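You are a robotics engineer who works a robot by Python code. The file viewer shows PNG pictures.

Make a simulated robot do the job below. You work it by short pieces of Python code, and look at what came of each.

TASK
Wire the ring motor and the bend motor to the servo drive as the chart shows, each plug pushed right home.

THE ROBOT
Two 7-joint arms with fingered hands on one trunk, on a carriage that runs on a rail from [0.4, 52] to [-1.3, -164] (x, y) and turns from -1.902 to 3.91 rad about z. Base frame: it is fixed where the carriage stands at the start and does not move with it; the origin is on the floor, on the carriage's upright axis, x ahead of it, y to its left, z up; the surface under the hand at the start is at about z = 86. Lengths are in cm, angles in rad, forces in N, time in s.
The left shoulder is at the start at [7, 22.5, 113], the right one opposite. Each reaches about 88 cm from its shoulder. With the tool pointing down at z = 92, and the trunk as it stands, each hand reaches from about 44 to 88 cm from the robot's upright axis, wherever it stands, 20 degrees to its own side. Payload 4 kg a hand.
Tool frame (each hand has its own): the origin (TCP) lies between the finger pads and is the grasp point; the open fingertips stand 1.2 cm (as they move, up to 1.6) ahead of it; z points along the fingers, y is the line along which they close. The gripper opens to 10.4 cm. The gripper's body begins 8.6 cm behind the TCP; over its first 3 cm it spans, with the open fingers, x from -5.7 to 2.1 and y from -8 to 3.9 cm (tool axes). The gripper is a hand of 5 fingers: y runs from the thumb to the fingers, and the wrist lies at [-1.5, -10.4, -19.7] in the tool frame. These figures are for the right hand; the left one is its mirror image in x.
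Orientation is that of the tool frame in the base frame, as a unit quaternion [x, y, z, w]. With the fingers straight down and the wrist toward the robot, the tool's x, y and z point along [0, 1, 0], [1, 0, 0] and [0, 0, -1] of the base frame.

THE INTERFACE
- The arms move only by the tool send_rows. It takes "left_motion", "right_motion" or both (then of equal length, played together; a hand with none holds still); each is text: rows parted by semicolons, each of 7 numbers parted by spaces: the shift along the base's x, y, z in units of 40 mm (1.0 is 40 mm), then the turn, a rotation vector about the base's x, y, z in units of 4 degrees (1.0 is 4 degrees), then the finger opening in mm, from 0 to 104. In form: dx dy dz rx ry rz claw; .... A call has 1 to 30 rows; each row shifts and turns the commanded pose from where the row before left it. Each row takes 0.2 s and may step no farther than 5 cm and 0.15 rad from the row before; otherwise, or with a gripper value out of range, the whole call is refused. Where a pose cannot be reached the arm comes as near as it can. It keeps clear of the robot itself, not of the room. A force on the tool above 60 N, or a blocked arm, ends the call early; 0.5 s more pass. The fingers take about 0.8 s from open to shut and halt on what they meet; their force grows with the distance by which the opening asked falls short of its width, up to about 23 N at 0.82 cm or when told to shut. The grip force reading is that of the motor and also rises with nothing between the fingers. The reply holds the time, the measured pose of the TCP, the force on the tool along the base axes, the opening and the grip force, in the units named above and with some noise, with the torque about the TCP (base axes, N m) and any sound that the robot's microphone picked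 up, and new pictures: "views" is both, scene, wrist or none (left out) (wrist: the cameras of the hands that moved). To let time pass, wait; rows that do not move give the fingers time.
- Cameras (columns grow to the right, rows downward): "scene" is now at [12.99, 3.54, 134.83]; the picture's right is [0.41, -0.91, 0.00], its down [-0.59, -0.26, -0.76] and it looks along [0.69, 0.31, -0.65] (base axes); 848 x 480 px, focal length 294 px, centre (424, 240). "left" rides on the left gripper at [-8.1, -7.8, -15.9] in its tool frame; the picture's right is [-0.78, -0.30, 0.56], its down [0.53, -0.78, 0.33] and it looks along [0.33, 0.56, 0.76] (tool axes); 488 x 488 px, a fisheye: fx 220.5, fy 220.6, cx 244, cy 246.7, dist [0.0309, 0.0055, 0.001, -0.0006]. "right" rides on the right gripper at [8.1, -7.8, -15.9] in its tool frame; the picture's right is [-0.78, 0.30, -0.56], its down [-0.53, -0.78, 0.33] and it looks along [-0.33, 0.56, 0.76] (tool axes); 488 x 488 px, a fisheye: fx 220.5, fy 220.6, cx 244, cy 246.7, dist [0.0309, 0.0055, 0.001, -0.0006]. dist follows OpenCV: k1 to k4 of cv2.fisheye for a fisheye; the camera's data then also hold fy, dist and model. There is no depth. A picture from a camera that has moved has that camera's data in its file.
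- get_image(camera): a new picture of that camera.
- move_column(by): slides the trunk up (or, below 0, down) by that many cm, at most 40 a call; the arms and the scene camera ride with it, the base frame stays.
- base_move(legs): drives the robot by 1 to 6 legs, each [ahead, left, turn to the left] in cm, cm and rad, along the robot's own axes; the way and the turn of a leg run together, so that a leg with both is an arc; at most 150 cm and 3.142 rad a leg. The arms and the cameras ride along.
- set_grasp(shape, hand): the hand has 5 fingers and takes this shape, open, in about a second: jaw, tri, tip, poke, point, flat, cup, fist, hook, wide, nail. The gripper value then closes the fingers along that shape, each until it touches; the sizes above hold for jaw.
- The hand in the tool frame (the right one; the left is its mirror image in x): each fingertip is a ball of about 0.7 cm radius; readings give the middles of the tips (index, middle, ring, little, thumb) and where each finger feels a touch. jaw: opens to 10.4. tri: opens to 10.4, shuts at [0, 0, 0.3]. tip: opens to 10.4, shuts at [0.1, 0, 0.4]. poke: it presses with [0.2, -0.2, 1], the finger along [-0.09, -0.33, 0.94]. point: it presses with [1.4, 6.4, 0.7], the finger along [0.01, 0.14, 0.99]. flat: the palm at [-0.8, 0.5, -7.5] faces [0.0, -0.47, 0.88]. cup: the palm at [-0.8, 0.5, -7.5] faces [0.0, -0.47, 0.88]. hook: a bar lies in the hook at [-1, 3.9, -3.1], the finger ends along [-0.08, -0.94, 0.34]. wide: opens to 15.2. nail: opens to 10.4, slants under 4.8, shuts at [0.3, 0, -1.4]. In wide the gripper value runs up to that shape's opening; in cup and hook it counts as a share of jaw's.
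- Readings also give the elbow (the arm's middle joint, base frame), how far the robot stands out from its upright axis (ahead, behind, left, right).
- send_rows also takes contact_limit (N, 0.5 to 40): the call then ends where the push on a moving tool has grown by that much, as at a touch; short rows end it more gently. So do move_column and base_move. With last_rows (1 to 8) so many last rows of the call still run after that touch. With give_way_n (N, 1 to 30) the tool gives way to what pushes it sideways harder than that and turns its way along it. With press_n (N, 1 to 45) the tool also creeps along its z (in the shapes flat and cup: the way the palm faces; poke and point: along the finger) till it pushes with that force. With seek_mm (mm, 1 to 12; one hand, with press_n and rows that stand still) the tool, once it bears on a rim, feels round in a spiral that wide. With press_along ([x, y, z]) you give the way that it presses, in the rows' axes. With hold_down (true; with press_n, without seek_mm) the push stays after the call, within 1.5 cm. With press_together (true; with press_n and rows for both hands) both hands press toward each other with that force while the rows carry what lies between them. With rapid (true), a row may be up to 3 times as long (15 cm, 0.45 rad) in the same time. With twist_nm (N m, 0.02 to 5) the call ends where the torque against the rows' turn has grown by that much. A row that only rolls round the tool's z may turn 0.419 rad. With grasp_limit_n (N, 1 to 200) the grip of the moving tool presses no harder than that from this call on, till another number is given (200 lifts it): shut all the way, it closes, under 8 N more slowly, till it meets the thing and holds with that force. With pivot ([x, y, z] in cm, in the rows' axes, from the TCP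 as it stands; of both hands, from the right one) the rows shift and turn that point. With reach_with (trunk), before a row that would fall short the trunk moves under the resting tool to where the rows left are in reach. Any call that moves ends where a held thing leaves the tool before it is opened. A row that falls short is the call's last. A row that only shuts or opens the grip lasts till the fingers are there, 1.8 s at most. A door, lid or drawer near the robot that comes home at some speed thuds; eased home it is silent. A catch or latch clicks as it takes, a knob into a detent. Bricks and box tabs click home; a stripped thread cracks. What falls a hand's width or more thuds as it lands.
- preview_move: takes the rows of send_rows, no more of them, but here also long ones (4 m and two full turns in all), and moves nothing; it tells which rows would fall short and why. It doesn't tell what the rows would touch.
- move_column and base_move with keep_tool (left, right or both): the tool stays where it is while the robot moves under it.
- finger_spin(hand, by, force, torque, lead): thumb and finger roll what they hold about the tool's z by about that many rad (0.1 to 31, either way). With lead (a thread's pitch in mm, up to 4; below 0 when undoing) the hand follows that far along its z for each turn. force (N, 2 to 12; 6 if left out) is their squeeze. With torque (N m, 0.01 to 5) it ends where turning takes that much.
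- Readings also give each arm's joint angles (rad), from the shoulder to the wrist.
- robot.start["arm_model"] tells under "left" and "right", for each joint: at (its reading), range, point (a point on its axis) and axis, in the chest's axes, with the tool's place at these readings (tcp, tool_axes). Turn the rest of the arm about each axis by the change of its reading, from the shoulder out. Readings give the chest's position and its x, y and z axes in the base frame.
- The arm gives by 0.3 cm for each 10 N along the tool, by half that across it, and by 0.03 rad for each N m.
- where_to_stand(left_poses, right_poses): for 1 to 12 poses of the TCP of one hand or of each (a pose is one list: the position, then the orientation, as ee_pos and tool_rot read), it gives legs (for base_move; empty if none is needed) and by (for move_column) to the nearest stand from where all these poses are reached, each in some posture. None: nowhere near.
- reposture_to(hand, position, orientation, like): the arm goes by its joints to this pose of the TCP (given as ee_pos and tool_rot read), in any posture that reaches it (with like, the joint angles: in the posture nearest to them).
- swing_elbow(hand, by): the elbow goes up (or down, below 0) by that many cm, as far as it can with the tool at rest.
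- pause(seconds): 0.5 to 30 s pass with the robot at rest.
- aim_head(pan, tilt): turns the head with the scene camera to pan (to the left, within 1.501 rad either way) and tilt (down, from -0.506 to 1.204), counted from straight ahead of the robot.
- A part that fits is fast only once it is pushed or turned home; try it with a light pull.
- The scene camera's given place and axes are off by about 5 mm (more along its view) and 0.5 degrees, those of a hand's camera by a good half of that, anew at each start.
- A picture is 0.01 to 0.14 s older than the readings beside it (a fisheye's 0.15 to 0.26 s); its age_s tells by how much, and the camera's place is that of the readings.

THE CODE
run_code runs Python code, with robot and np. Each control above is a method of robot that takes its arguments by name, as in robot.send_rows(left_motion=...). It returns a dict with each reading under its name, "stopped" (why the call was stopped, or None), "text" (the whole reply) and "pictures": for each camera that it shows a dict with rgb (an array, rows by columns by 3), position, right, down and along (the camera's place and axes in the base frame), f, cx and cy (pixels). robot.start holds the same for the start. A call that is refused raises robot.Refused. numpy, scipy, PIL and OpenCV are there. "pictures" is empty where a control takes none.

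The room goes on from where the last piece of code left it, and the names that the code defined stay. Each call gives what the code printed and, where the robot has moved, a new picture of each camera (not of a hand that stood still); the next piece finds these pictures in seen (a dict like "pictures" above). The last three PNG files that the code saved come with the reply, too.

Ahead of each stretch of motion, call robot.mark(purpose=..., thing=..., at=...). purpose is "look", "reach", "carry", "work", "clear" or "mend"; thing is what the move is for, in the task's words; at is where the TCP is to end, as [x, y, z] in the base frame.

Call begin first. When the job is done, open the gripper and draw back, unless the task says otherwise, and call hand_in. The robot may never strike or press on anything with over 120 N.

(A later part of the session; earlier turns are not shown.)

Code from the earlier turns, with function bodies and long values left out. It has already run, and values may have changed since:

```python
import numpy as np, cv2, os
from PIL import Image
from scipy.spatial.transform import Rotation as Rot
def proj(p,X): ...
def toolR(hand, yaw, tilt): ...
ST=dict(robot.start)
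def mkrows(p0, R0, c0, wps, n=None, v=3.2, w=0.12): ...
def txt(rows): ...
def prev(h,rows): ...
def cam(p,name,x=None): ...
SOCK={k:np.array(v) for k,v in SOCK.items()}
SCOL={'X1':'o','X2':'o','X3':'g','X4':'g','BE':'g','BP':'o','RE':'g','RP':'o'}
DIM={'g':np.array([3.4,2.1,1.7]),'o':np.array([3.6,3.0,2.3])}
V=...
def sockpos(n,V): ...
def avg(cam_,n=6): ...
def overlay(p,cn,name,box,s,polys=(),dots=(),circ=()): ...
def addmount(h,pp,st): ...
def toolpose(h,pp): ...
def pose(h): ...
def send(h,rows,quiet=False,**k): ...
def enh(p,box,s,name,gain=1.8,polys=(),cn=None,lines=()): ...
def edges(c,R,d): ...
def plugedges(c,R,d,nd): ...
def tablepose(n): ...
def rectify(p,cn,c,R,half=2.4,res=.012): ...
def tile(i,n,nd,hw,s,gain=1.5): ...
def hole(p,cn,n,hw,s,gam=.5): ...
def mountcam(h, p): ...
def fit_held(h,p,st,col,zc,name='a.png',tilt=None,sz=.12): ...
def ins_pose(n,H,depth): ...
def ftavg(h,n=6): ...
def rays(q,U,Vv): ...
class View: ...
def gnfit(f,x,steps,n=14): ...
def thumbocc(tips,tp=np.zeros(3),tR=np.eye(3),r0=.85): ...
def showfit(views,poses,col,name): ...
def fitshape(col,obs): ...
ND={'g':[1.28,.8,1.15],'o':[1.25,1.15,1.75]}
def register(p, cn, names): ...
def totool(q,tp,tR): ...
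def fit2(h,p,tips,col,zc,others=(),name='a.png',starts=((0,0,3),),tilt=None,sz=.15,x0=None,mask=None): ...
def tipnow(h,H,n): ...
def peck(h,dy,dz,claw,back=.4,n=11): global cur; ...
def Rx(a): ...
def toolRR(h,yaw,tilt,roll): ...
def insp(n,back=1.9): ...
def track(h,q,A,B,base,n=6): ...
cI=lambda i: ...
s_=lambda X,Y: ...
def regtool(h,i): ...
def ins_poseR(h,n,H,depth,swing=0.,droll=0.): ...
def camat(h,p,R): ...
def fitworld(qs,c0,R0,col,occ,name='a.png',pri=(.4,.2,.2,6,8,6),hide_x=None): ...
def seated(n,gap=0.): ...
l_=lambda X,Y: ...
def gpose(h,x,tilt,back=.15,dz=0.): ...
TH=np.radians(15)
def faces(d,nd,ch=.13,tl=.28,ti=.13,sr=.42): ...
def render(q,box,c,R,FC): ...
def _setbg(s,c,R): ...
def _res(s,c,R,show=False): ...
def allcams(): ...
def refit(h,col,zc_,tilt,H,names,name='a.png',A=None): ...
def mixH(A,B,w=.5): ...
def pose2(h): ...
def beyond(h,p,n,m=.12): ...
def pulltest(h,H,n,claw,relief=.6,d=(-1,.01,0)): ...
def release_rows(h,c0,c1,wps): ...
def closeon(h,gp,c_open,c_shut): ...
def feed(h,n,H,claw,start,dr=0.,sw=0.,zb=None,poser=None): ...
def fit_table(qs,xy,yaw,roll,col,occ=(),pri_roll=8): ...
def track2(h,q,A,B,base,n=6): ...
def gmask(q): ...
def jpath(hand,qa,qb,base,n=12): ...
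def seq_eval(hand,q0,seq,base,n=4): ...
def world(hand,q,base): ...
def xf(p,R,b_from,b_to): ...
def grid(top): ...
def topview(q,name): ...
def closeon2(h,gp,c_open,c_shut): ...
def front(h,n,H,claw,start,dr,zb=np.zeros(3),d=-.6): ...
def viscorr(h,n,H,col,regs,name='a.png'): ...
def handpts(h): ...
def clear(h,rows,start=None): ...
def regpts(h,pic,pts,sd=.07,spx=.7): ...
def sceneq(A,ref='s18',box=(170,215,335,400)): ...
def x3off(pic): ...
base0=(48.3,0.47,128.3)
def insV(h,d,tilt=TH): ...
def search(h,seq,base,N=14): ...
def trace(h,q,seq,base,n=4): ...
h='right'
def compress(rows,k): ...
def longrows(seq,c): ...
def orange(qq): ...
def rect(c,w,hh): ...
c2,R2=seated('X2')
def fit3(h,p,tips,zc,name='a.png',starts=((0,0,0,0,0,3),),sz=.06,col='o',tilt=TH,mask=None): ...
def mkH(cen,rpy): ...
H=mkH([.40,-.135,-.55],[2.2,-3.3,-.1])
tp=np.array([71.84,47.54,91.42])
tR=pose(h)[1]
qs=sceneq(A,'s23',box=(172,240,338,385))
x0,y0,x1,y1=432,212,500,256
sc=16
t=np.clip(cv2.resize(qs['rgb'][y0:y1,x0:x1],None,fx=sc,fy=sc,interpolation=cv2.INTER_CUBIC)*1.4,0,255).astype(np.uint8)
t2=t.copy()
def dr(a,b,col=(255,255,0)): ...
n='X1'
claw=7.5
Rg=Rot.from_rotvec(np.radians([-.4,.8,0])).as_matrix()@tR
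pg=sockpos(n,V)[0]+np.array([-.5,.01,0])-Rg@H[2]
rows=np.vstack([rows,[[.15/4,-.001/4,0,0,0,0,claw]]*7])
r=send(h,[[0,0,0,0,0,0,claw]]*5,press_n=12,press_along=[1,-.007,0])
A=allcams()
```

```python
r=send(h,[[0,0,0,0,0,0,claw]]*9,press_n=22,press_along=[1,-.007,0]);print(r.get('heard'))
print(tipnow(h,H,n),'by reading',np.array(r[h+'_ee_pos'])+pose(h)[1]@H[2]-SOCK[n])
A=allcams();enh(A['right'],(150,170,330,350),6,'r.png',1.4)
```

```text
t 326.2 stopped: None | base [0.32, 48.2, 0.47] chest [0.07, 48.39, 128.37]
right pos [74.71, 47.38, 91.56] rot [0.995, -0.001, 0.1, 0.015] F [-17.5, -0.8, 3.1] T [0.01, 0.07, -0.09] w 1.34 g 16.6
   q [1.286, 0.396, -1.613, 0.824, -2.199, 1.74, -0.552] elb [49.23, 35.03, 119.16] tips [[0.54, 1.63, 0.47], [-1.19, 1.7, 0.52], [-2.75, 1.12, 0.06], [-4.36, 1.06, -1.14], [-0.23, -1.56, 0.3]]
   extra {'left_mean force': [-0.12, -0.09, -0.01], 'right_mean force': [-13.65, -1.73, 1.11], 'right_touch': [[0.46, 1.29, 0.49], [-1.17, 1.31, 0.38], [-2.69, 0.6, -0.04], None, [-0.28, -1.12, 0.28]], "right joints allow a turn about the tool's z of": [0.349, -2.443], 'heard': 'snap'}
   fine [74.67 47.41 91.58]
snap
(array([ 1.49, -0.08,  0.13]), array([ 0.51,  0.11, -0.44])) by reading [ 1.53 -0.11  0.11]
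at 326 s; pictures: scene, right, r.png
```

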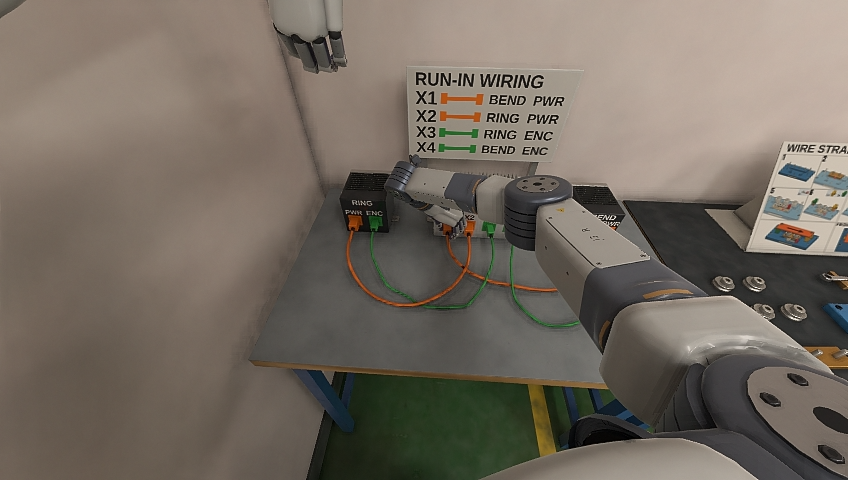

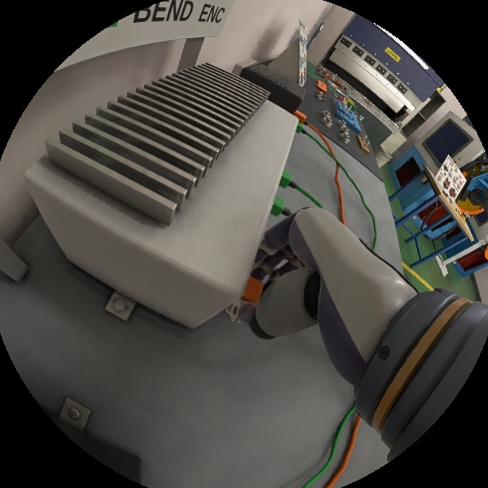

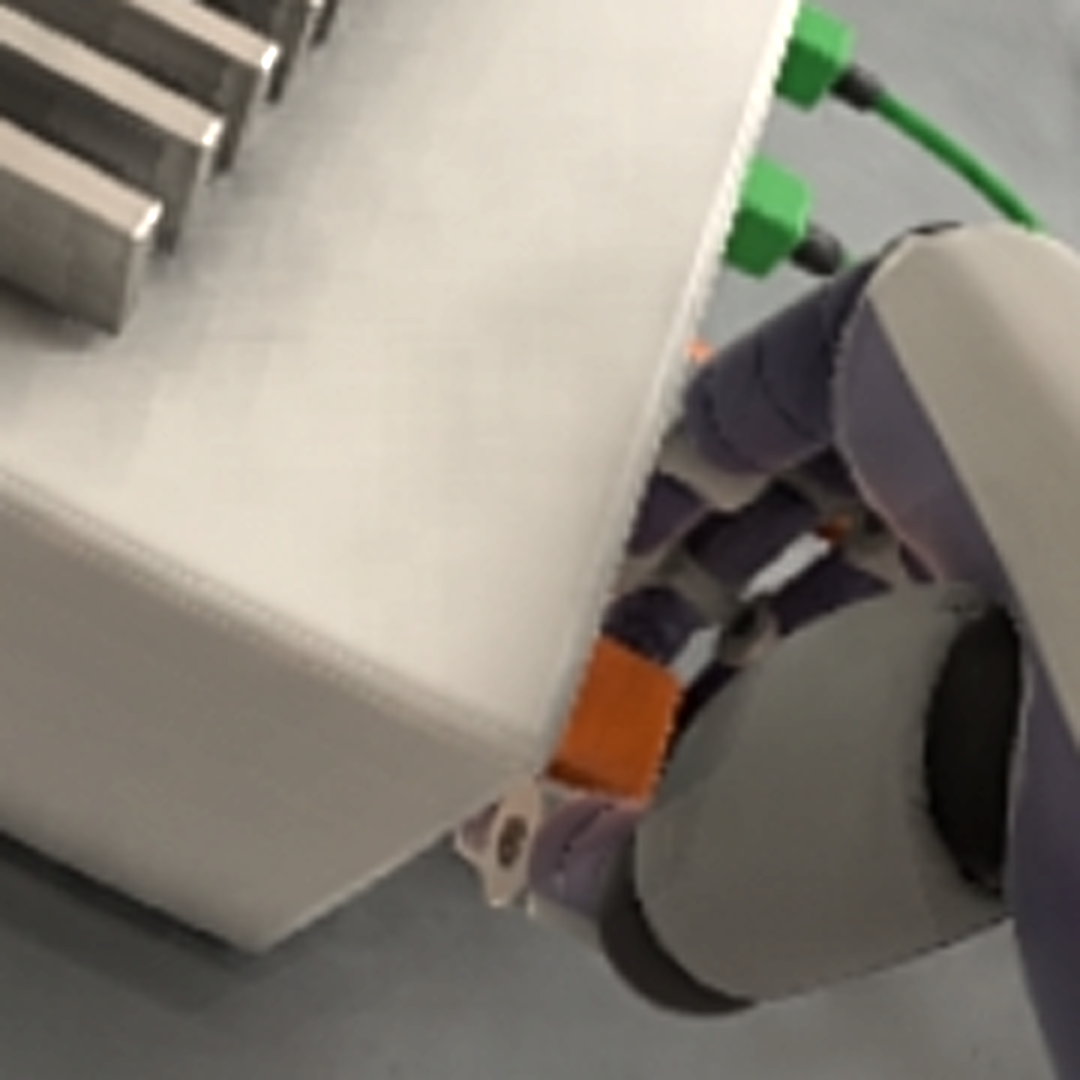

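```python
ok=pulltest(h,H,n,claw,.6,d=(-1,.007,0));print(ok,ST[h+'_ee_pos'],ST[h+'_ft_force'],ST[h+'_fingertips'])
A=allcams();enh(A['right'],(150,170,330,350),6,'r.png',1.4)
```

```text
pull F [4.9, 0.0, 1.8] tip [1.13 0.01 0.06] None None
True [74.39, 47.46, 91.44] [4.9, 0.0, 1.8] [[0.57, 1.74, 0.49], [-0.97, 1.71, 0.51], [-2.75, 1.12, 0.06], [-4.36, 1.06, -1.14], [-0.03, -1.6, 0.2]]
at 328 s; pictures: scene, right, left, r.png
```

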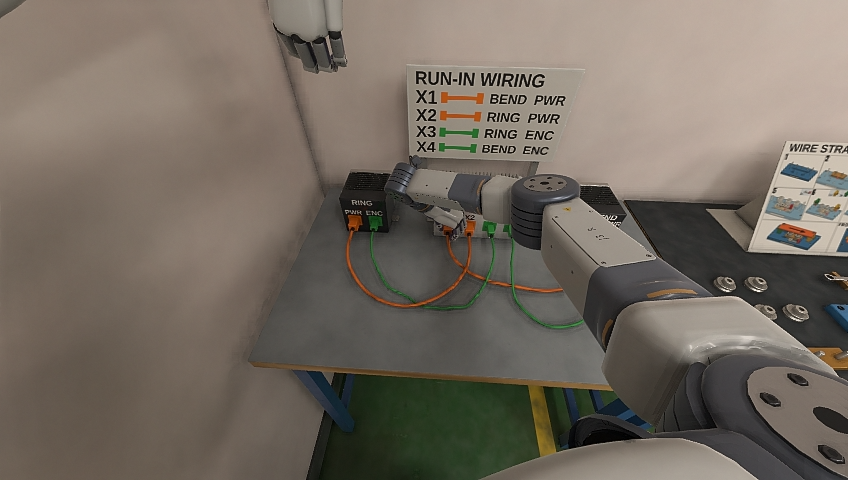

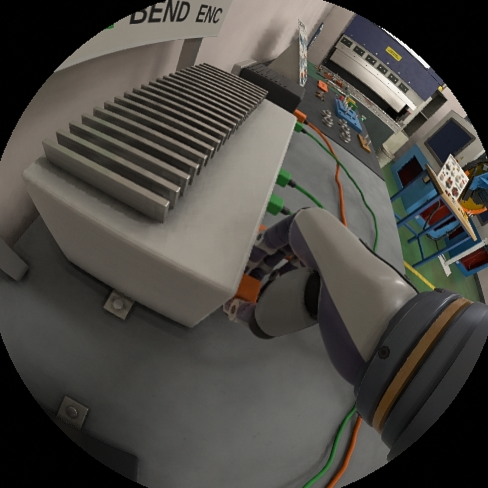

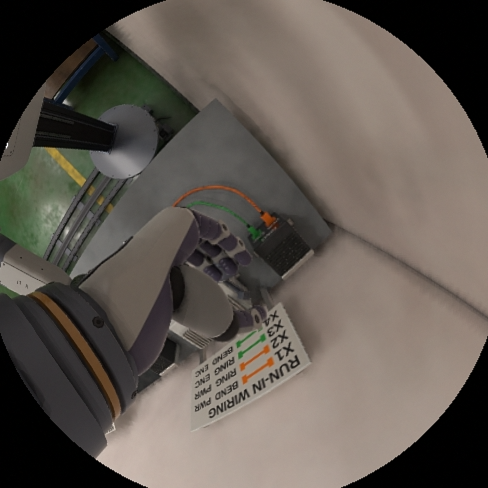

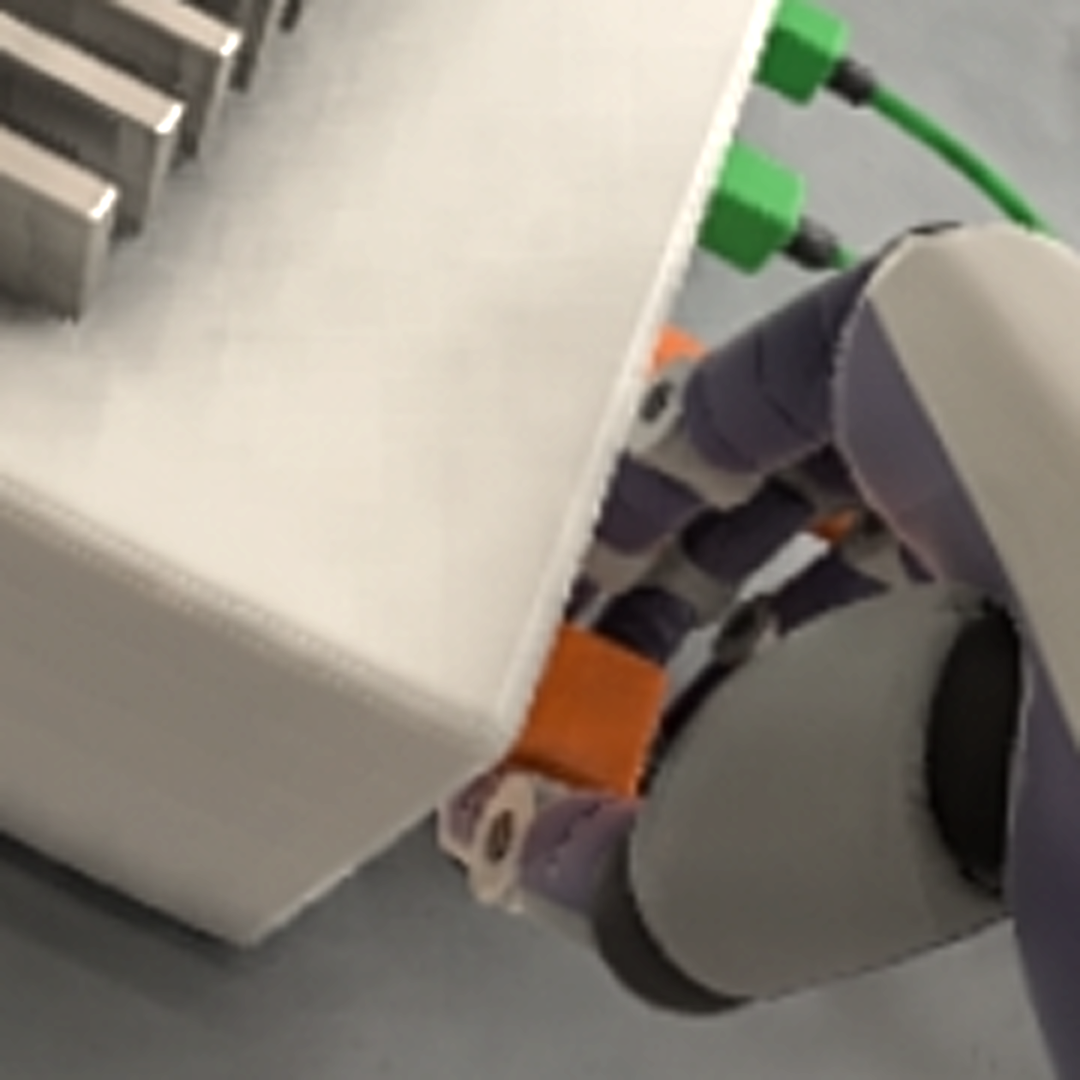

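```python
p,R=pose2(h)
robot.mark(purpose='clear',thing='bend power plug in X1',at=[50,30,102])
first=np.array([[.12/4,0,0,0,0,0,20],[0,0,0,0,0,0,27],[0,.03/4,.05/4,0,0,0,28]])
pa=p+[.12,.03,.05]
rows=np.vstack([first,mkrows(pa,R,28,[(pa+[-.3,.05,2.4],R,28),(pa+[-4.6,-.3,4.6],toolR(h,.03,TH),36)],v=1.8)])
print(len(rows));clear(h,rows)
r=send(h,rows);print(r.get('right_touch'),r.get('heard'))
A=allcams();enh(A['right'],(120,90,340,330),5,'r.png',1.3)
```

```text
10
[(np.float64(0.6), 0), (np.float64(0.6), 0), (np.float64(0.6), 0), (np.float64(0.6), 0), (np.float64(0.7), 0), (np.float64(1.0), 0), (np.float64(1.8), 0), (np.float64(3.1), 0), (np.float64(4.4), 0), (np.float64(5.1), 0)]
t 330.9 stopped: None | base [0.32, 48.21, 0.47] chest [0.46, 48.36, 128.53]
right pos [69.76, 47.07, 95.87] rot [0.992, 0.016, 0.128, -0.001] F [-0.5, -0.5, 0.1] T [-0.01, -0.04, -0.01] w 3.38 g 0.1
   q [1.347, 0.595, -1.627, 1.314, -2.157, 1.876, -0.323] elb [50.21, 28.85, 121.75] tips [[0.59, 2.53, 0.42], [-1.15, 2.49, 0.41], [-2.81, 2.53, 0.12], [-4.26, 2.79, -1.15], [0.02, -2.63, 0.27]]
   extra {"right joints allow a turn about the tool's z of": [3.665, -2.618]}
   fine [69.67 47.04 96.08]
None None
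at 331 s; pictures: scene, right, r.png
```

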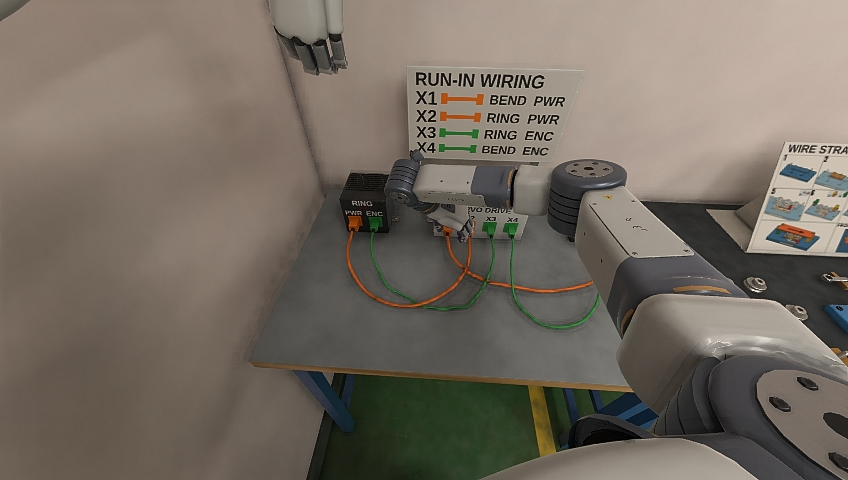

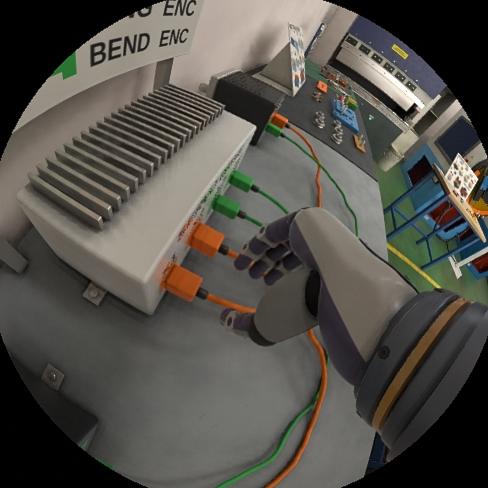

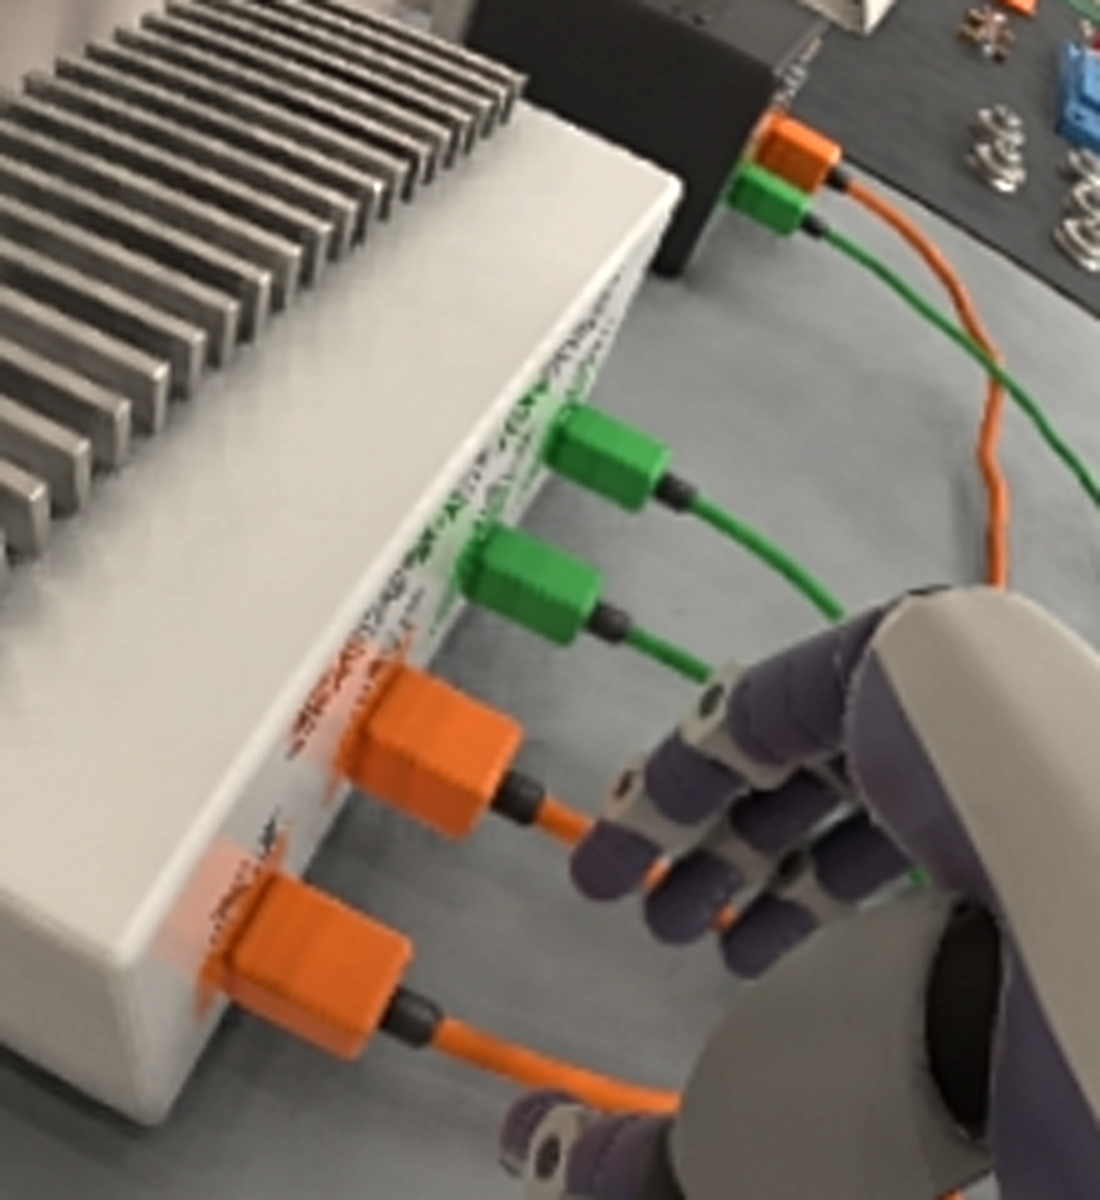

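```python
qr=cam(A['right'],h);tp,tR=toolpose(h,A['right']);tips=np.array(ST[h+'_fingertips'])
for nm in ['X1','X2','X3','X4']:
    print(nm,end=' ');fitworld([qr],*seated(nm),SCOL[nm],[],name='b.png',pri=(.4,.2,.03,2,2,2))
p,R=pose2(h)
end=np.array([49,24,103.])
rows=mkrows(p,R,36,[(np.array([62,41,100.]),toolR(h,.35,TH),55),(end,toolR(h,.95,TH),80)],v=3.2)
print(len(rows));prev(h,rows);clear(h,rows)
trace(h,np.array(ST['right_joint angles']),[(p,R),(np.array([62,41,100.]),toolR(h,.35,TH)),(end,toolR(h,.95,TH))],base0)
```

```text
X1 x [-0.17 -0.13  0.01  2.69 -1.72  0.41] +- [0.01 0.01 0.03 0.56 0.76 0.4 ]
X2 x [-0.14 -0.14  0.01  2.   -2.99  1.14] +- [0.01 0.02 0.03 0.95 0.64 0.46]
X3 x [-0.22 -0.22  0.02 -0.95 -0.02  1.42] +- [0.02 0.03 0.03 1.37 1.1  1.02]
X4 x [-0.15 -0.26  0.02  0.97 -0.86  0.9 ] +- [0.02 0.04 0.03 1.54 1.07 1.2 ]
13
13 rows: right hand would fall short: row 11, 12, 13 (row 11: joint 4 at its end (1 is at the shoulder); short by 2.6 cm and 0.07 rad; the last pose is in reach with the trunk moved by 10.0 cm; with reach_with the robot looks for a place from which the rows are in reach)
right fingertips at the last pose, as now bent (base frame): [[51.4, 23.2, 102.8], [50.5, 21.9, 102.3], [49.5, 20.5, 102.2], [48.6, 18.9, 103.0], [46.9, 25.7, 102.7]]
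[(np.float64(6.0), 0), (np.float64(7.6), 0), (np.float64(9.5), 0), (np.float64(11.4), 0), (np.float64(13.2), 0), (np.float64(15.0), 1), (np.float64(16.6), 1), (np.float64(18.1), 1), (np.float64(19.6), 1), (np.float64(21.0), 1), (np.float64(22.4), 1), (np.float64(23.6), 1), (np.float64(24.2), 1)]
[ 62.  41. 100.] e 0.0 m 0.28 [ 1.7   0.9  -2.03  1.94 -2.08  1.73 -0.27] elb [ 48.  19. 130.] wr [ 52.  49. 119.]
[ 49.  24. 103.] e 0.203 m 0.03 [ 1.08  1.65 -1.43  2.48 -2.5   1.53 -0.83] elb [ 23.  -1. 136.] wr [ 39.  23. 121.]
at 331 s; pictures: scene, b.png
```

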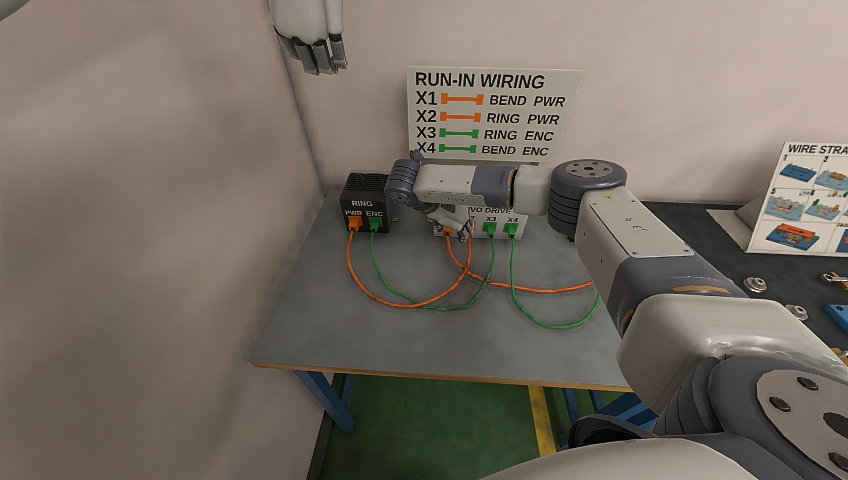

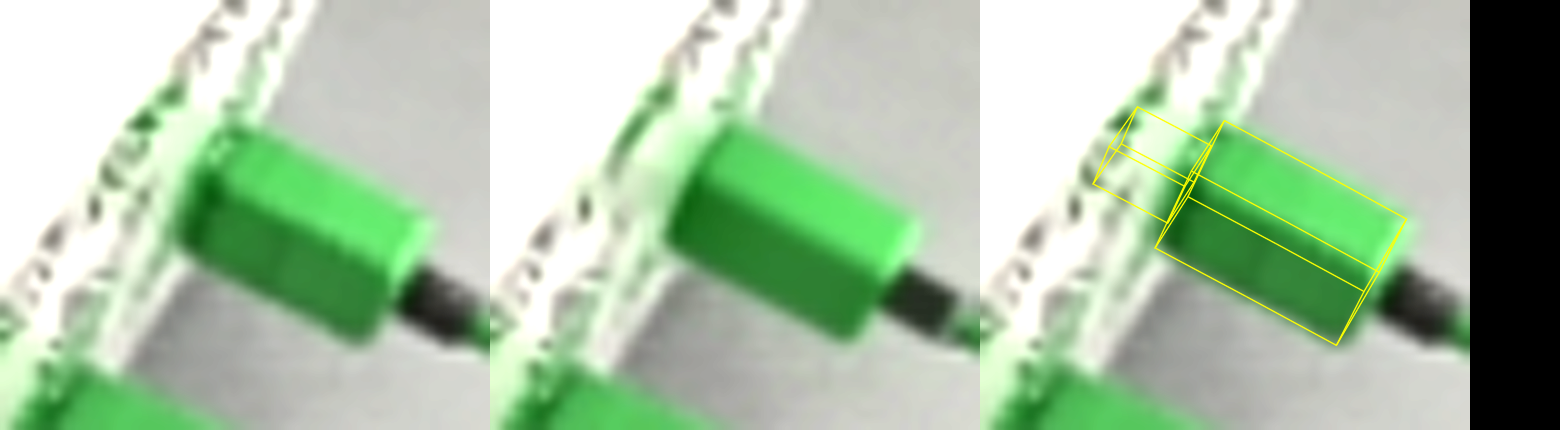

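```python
end=np.array([53.5,41,98.5])
rows=mkrows(p,R,36,[(np.array([62,44.5,98.5]),toolR(h,.45,TH),58),(end,toolR(h,1.15,TH),80)],v=3.2)
pv=robot.preview_move(right_motion=txt(rows))['text'];print(len(rows),pv)
if 'every row is in reach' in pv:
    robot.mark(purpose='clear',thing='servo drive and leads',at=end.tolist())
    r=send(h,rows)
    A=allcams()
    enh(A['scene'],(320,140,660,345),5,'s.png',1.25)
    enh(A['right'],(90,20,488,420),3,'r.png',1.3)
```

```text
12 every row is in reach
right fingertips at the last pose, as now bent (base frame): [[56.1, 40.7, 98.2], [55.4, 39.2, 97.8], [54.7, 37.7, 97.6], [54.1, 36.0, 98.5], [51.2, 42.3, 98.2]]
t 333.8 stopped: None | base [0.32, 48.2, 0.47] chest [0.32, 48.35, 128.26]
right pos [53.44, 41.2, 98.59] rot [0.831, 0.54, 0.111, -0.071] F [0.1, 0.6, -0.9] T [0.0, -0.02, 0.01] w 8.3 g 0.0
   q [1.456, 1.26, -1.901, 2.395, -2.611, 1.477, -0.845] elb [42.22, 8.67, 126.32] tips [[0.55, 4.72, 0.37], [-1.12, 4.66, 0.4], [-2.8, 4.67, 0.0], [-4.25, 4.74, -1.47], [0.01, -4.75, 0.23]]
   extra {"right joints allow a turn about the tool's z of": [4.538, -1.222]}
   fine [53.39 41.15 98.53]
at 334 s; pictures: scene, right, s.png, r.png
```

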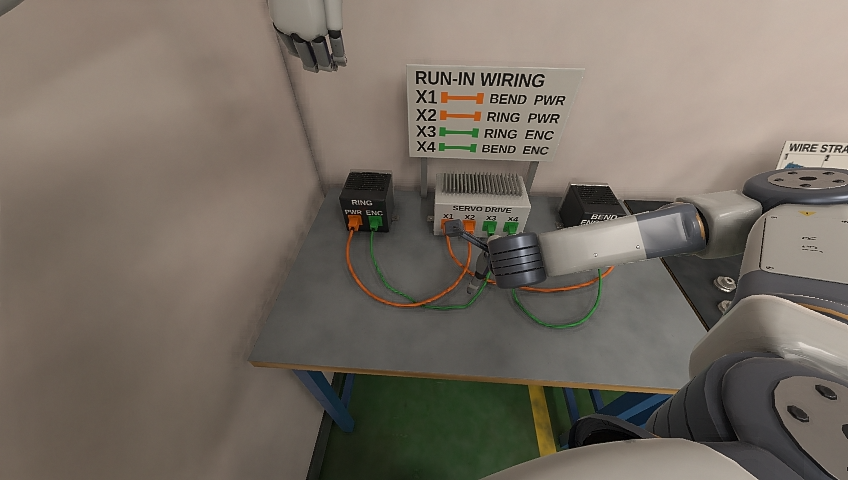

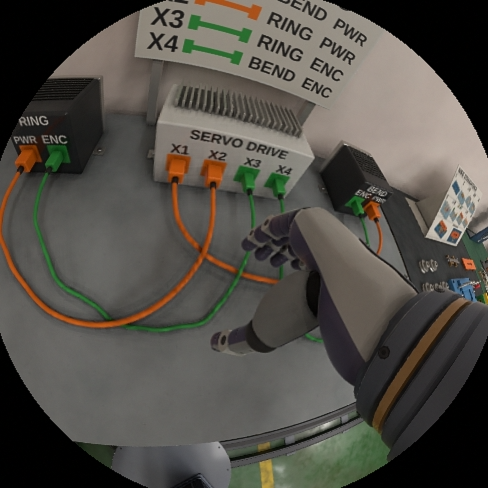

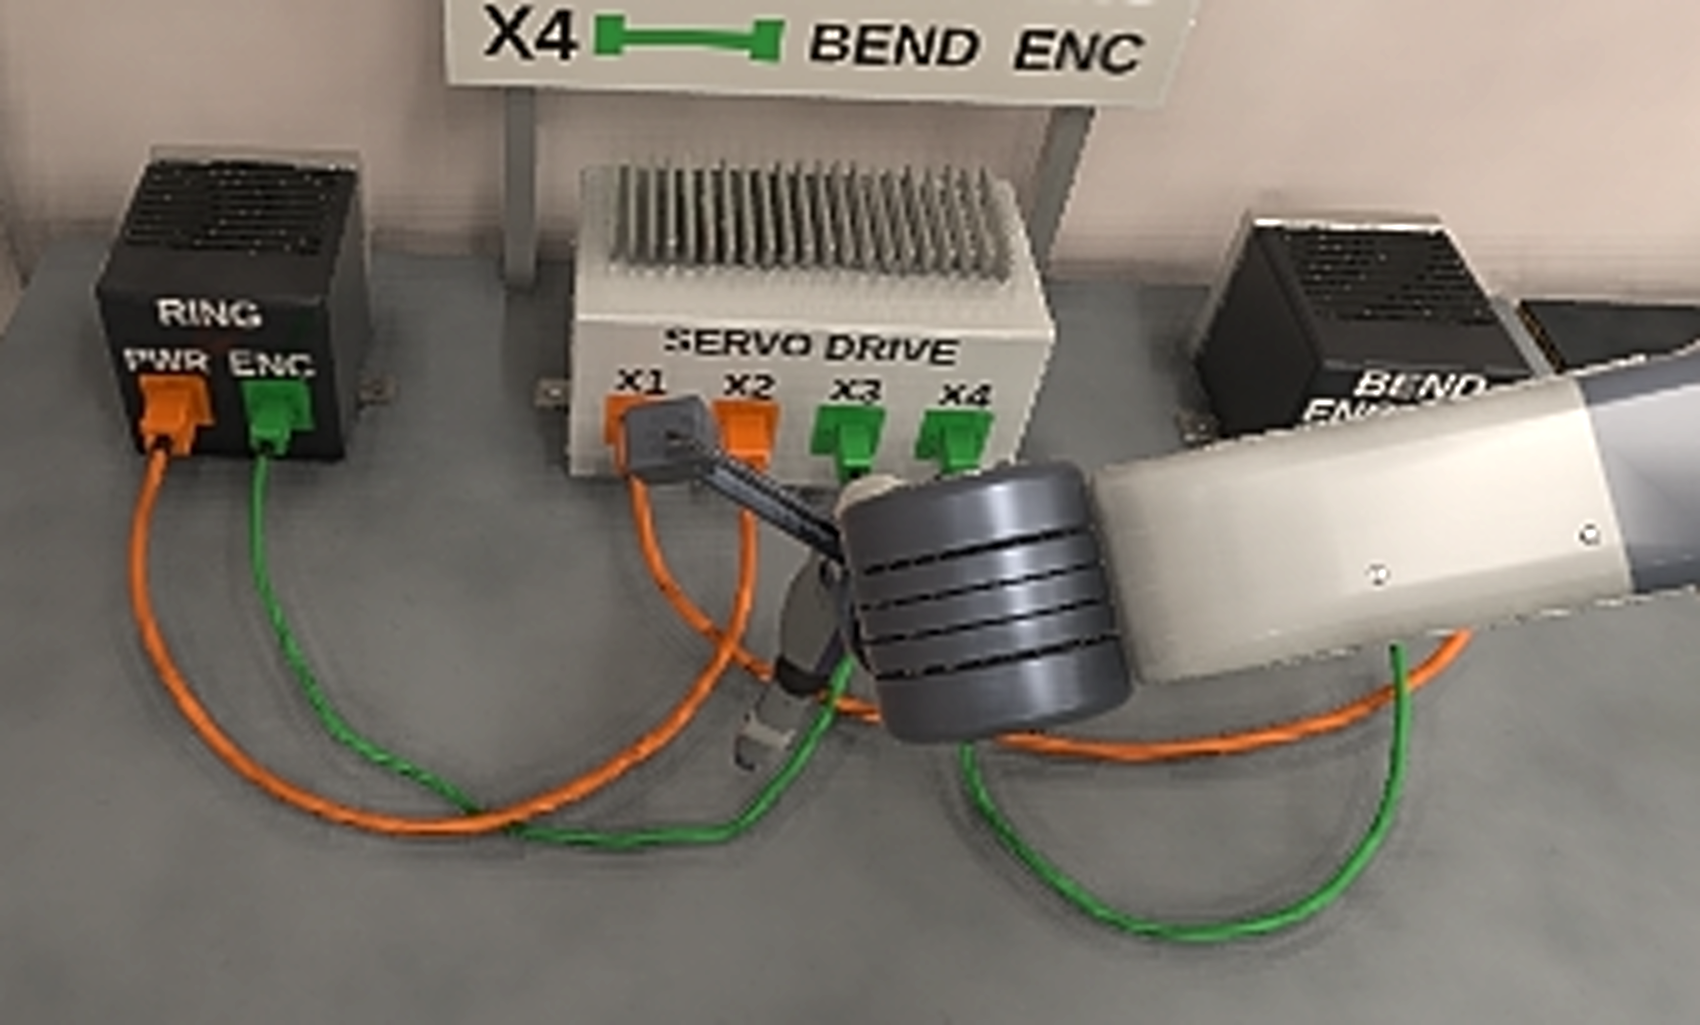

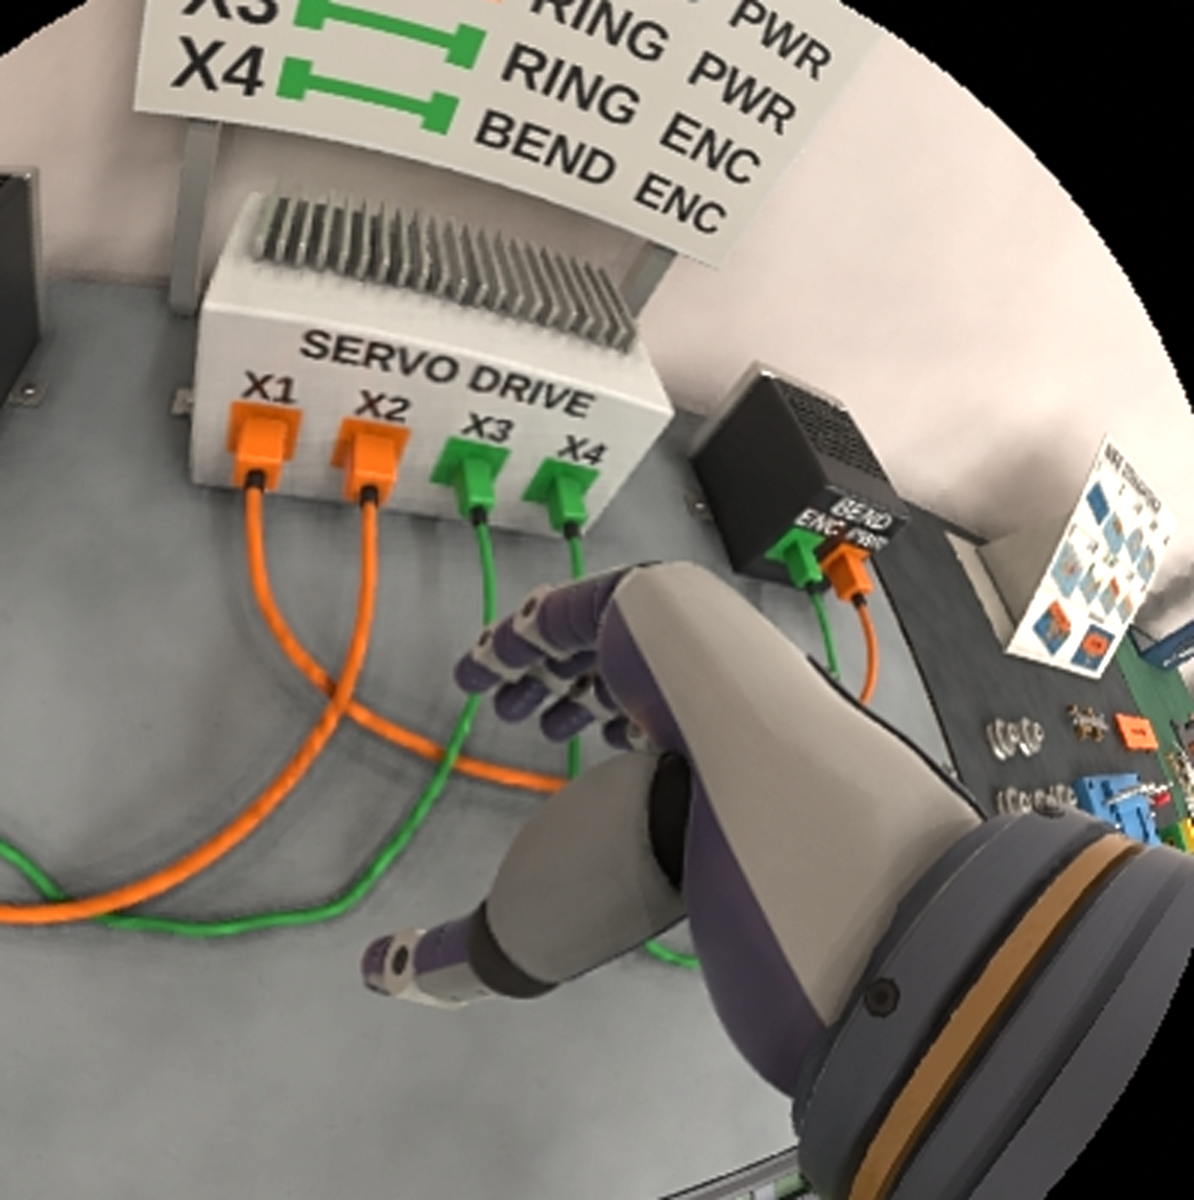

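```python
qr=cam(avg('right',10),h)
T=[]
for nm in ['RP','RE','X1','X2','X3','X4','BE','BP']:
    c_,R_=seated(nm);uv=proj(qr,c_);u,v=int(uv[0]),int(uv[1])
    im=np.pad(qr['rgb'],((30,30),(30,30),(0,0)))[v+8:v+52,u+8:u+52];t=np.clip(cv2.resize(im,None,fx=9,fy=9,interpolation=cv2.INTER_CUBIC)*1.4,0,255).astype(np.uint8)
    for a,b in plugedges(c_,R_,DIM[SCOL[nm]]-.06,ND[SCOL[nm]])[:12]:cv2.polylines(t,[(((proj(qr,np.linspace(a,b,3))-[u-22,v-22])*9)*16).round().astype(np.int32)],False,(255,255,0),1,cv2.LINE_AA,4)
    cv2.putText(t,nm,(5,25),0,.8,(255,255,255),2);T.append(t)
Image.fromarray(np.vstack([np.hstack(T[:4]),np.hstack(T[4:])])).save('c.png')
print(ST['left_width'],ST['right_width'],ST['left_ft_force'],ST['right_ft_force'])
```

```text
3.82 8.3 [0.5, -0.2, 0.1] [0.1, 0.6, -0.9]
at 334 s; pictures: c.png
```

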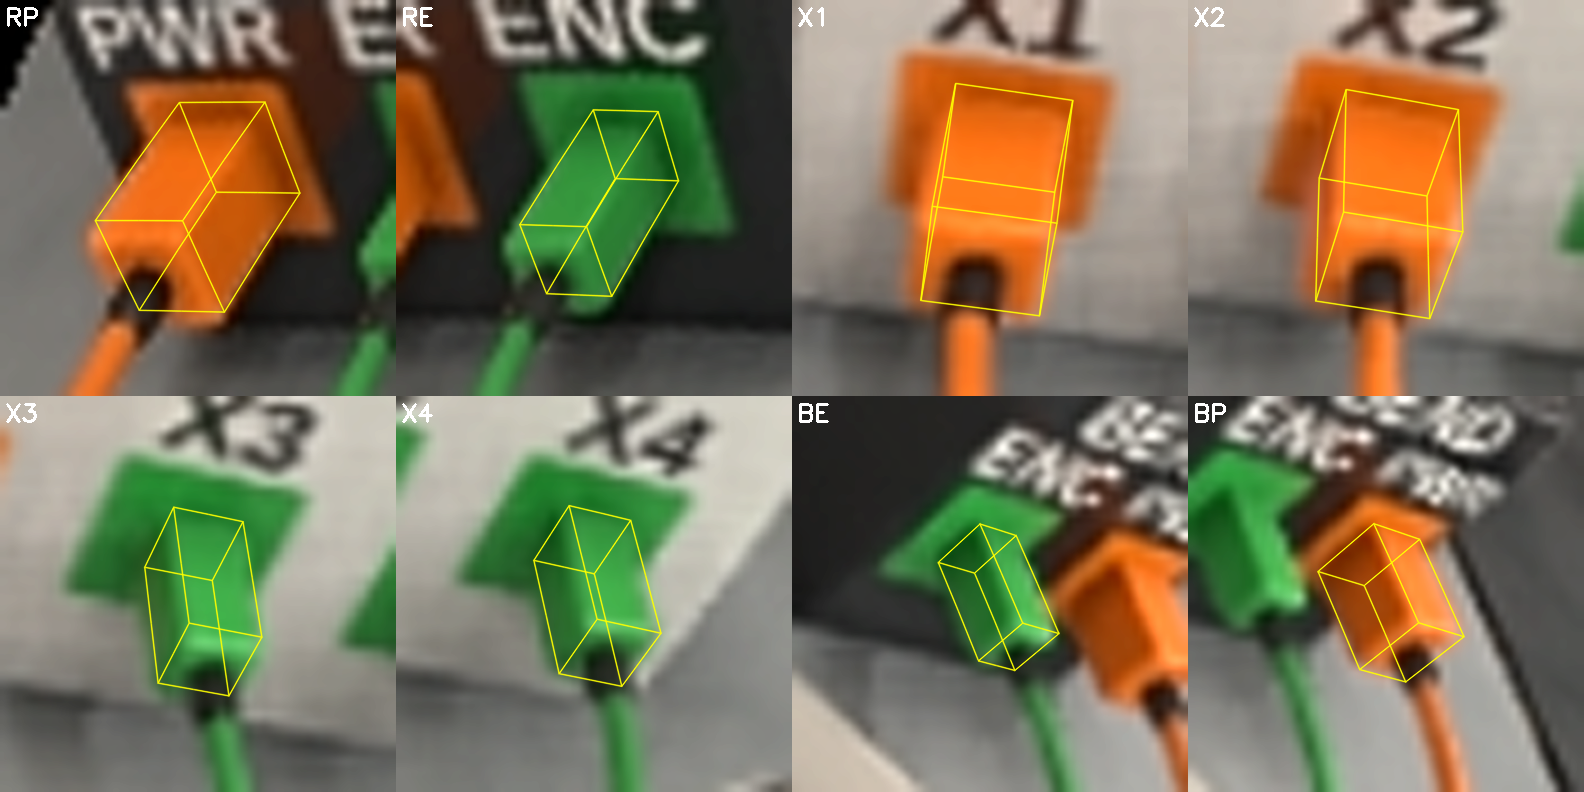

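Request:
hand_in()

```text
Handed in.
```

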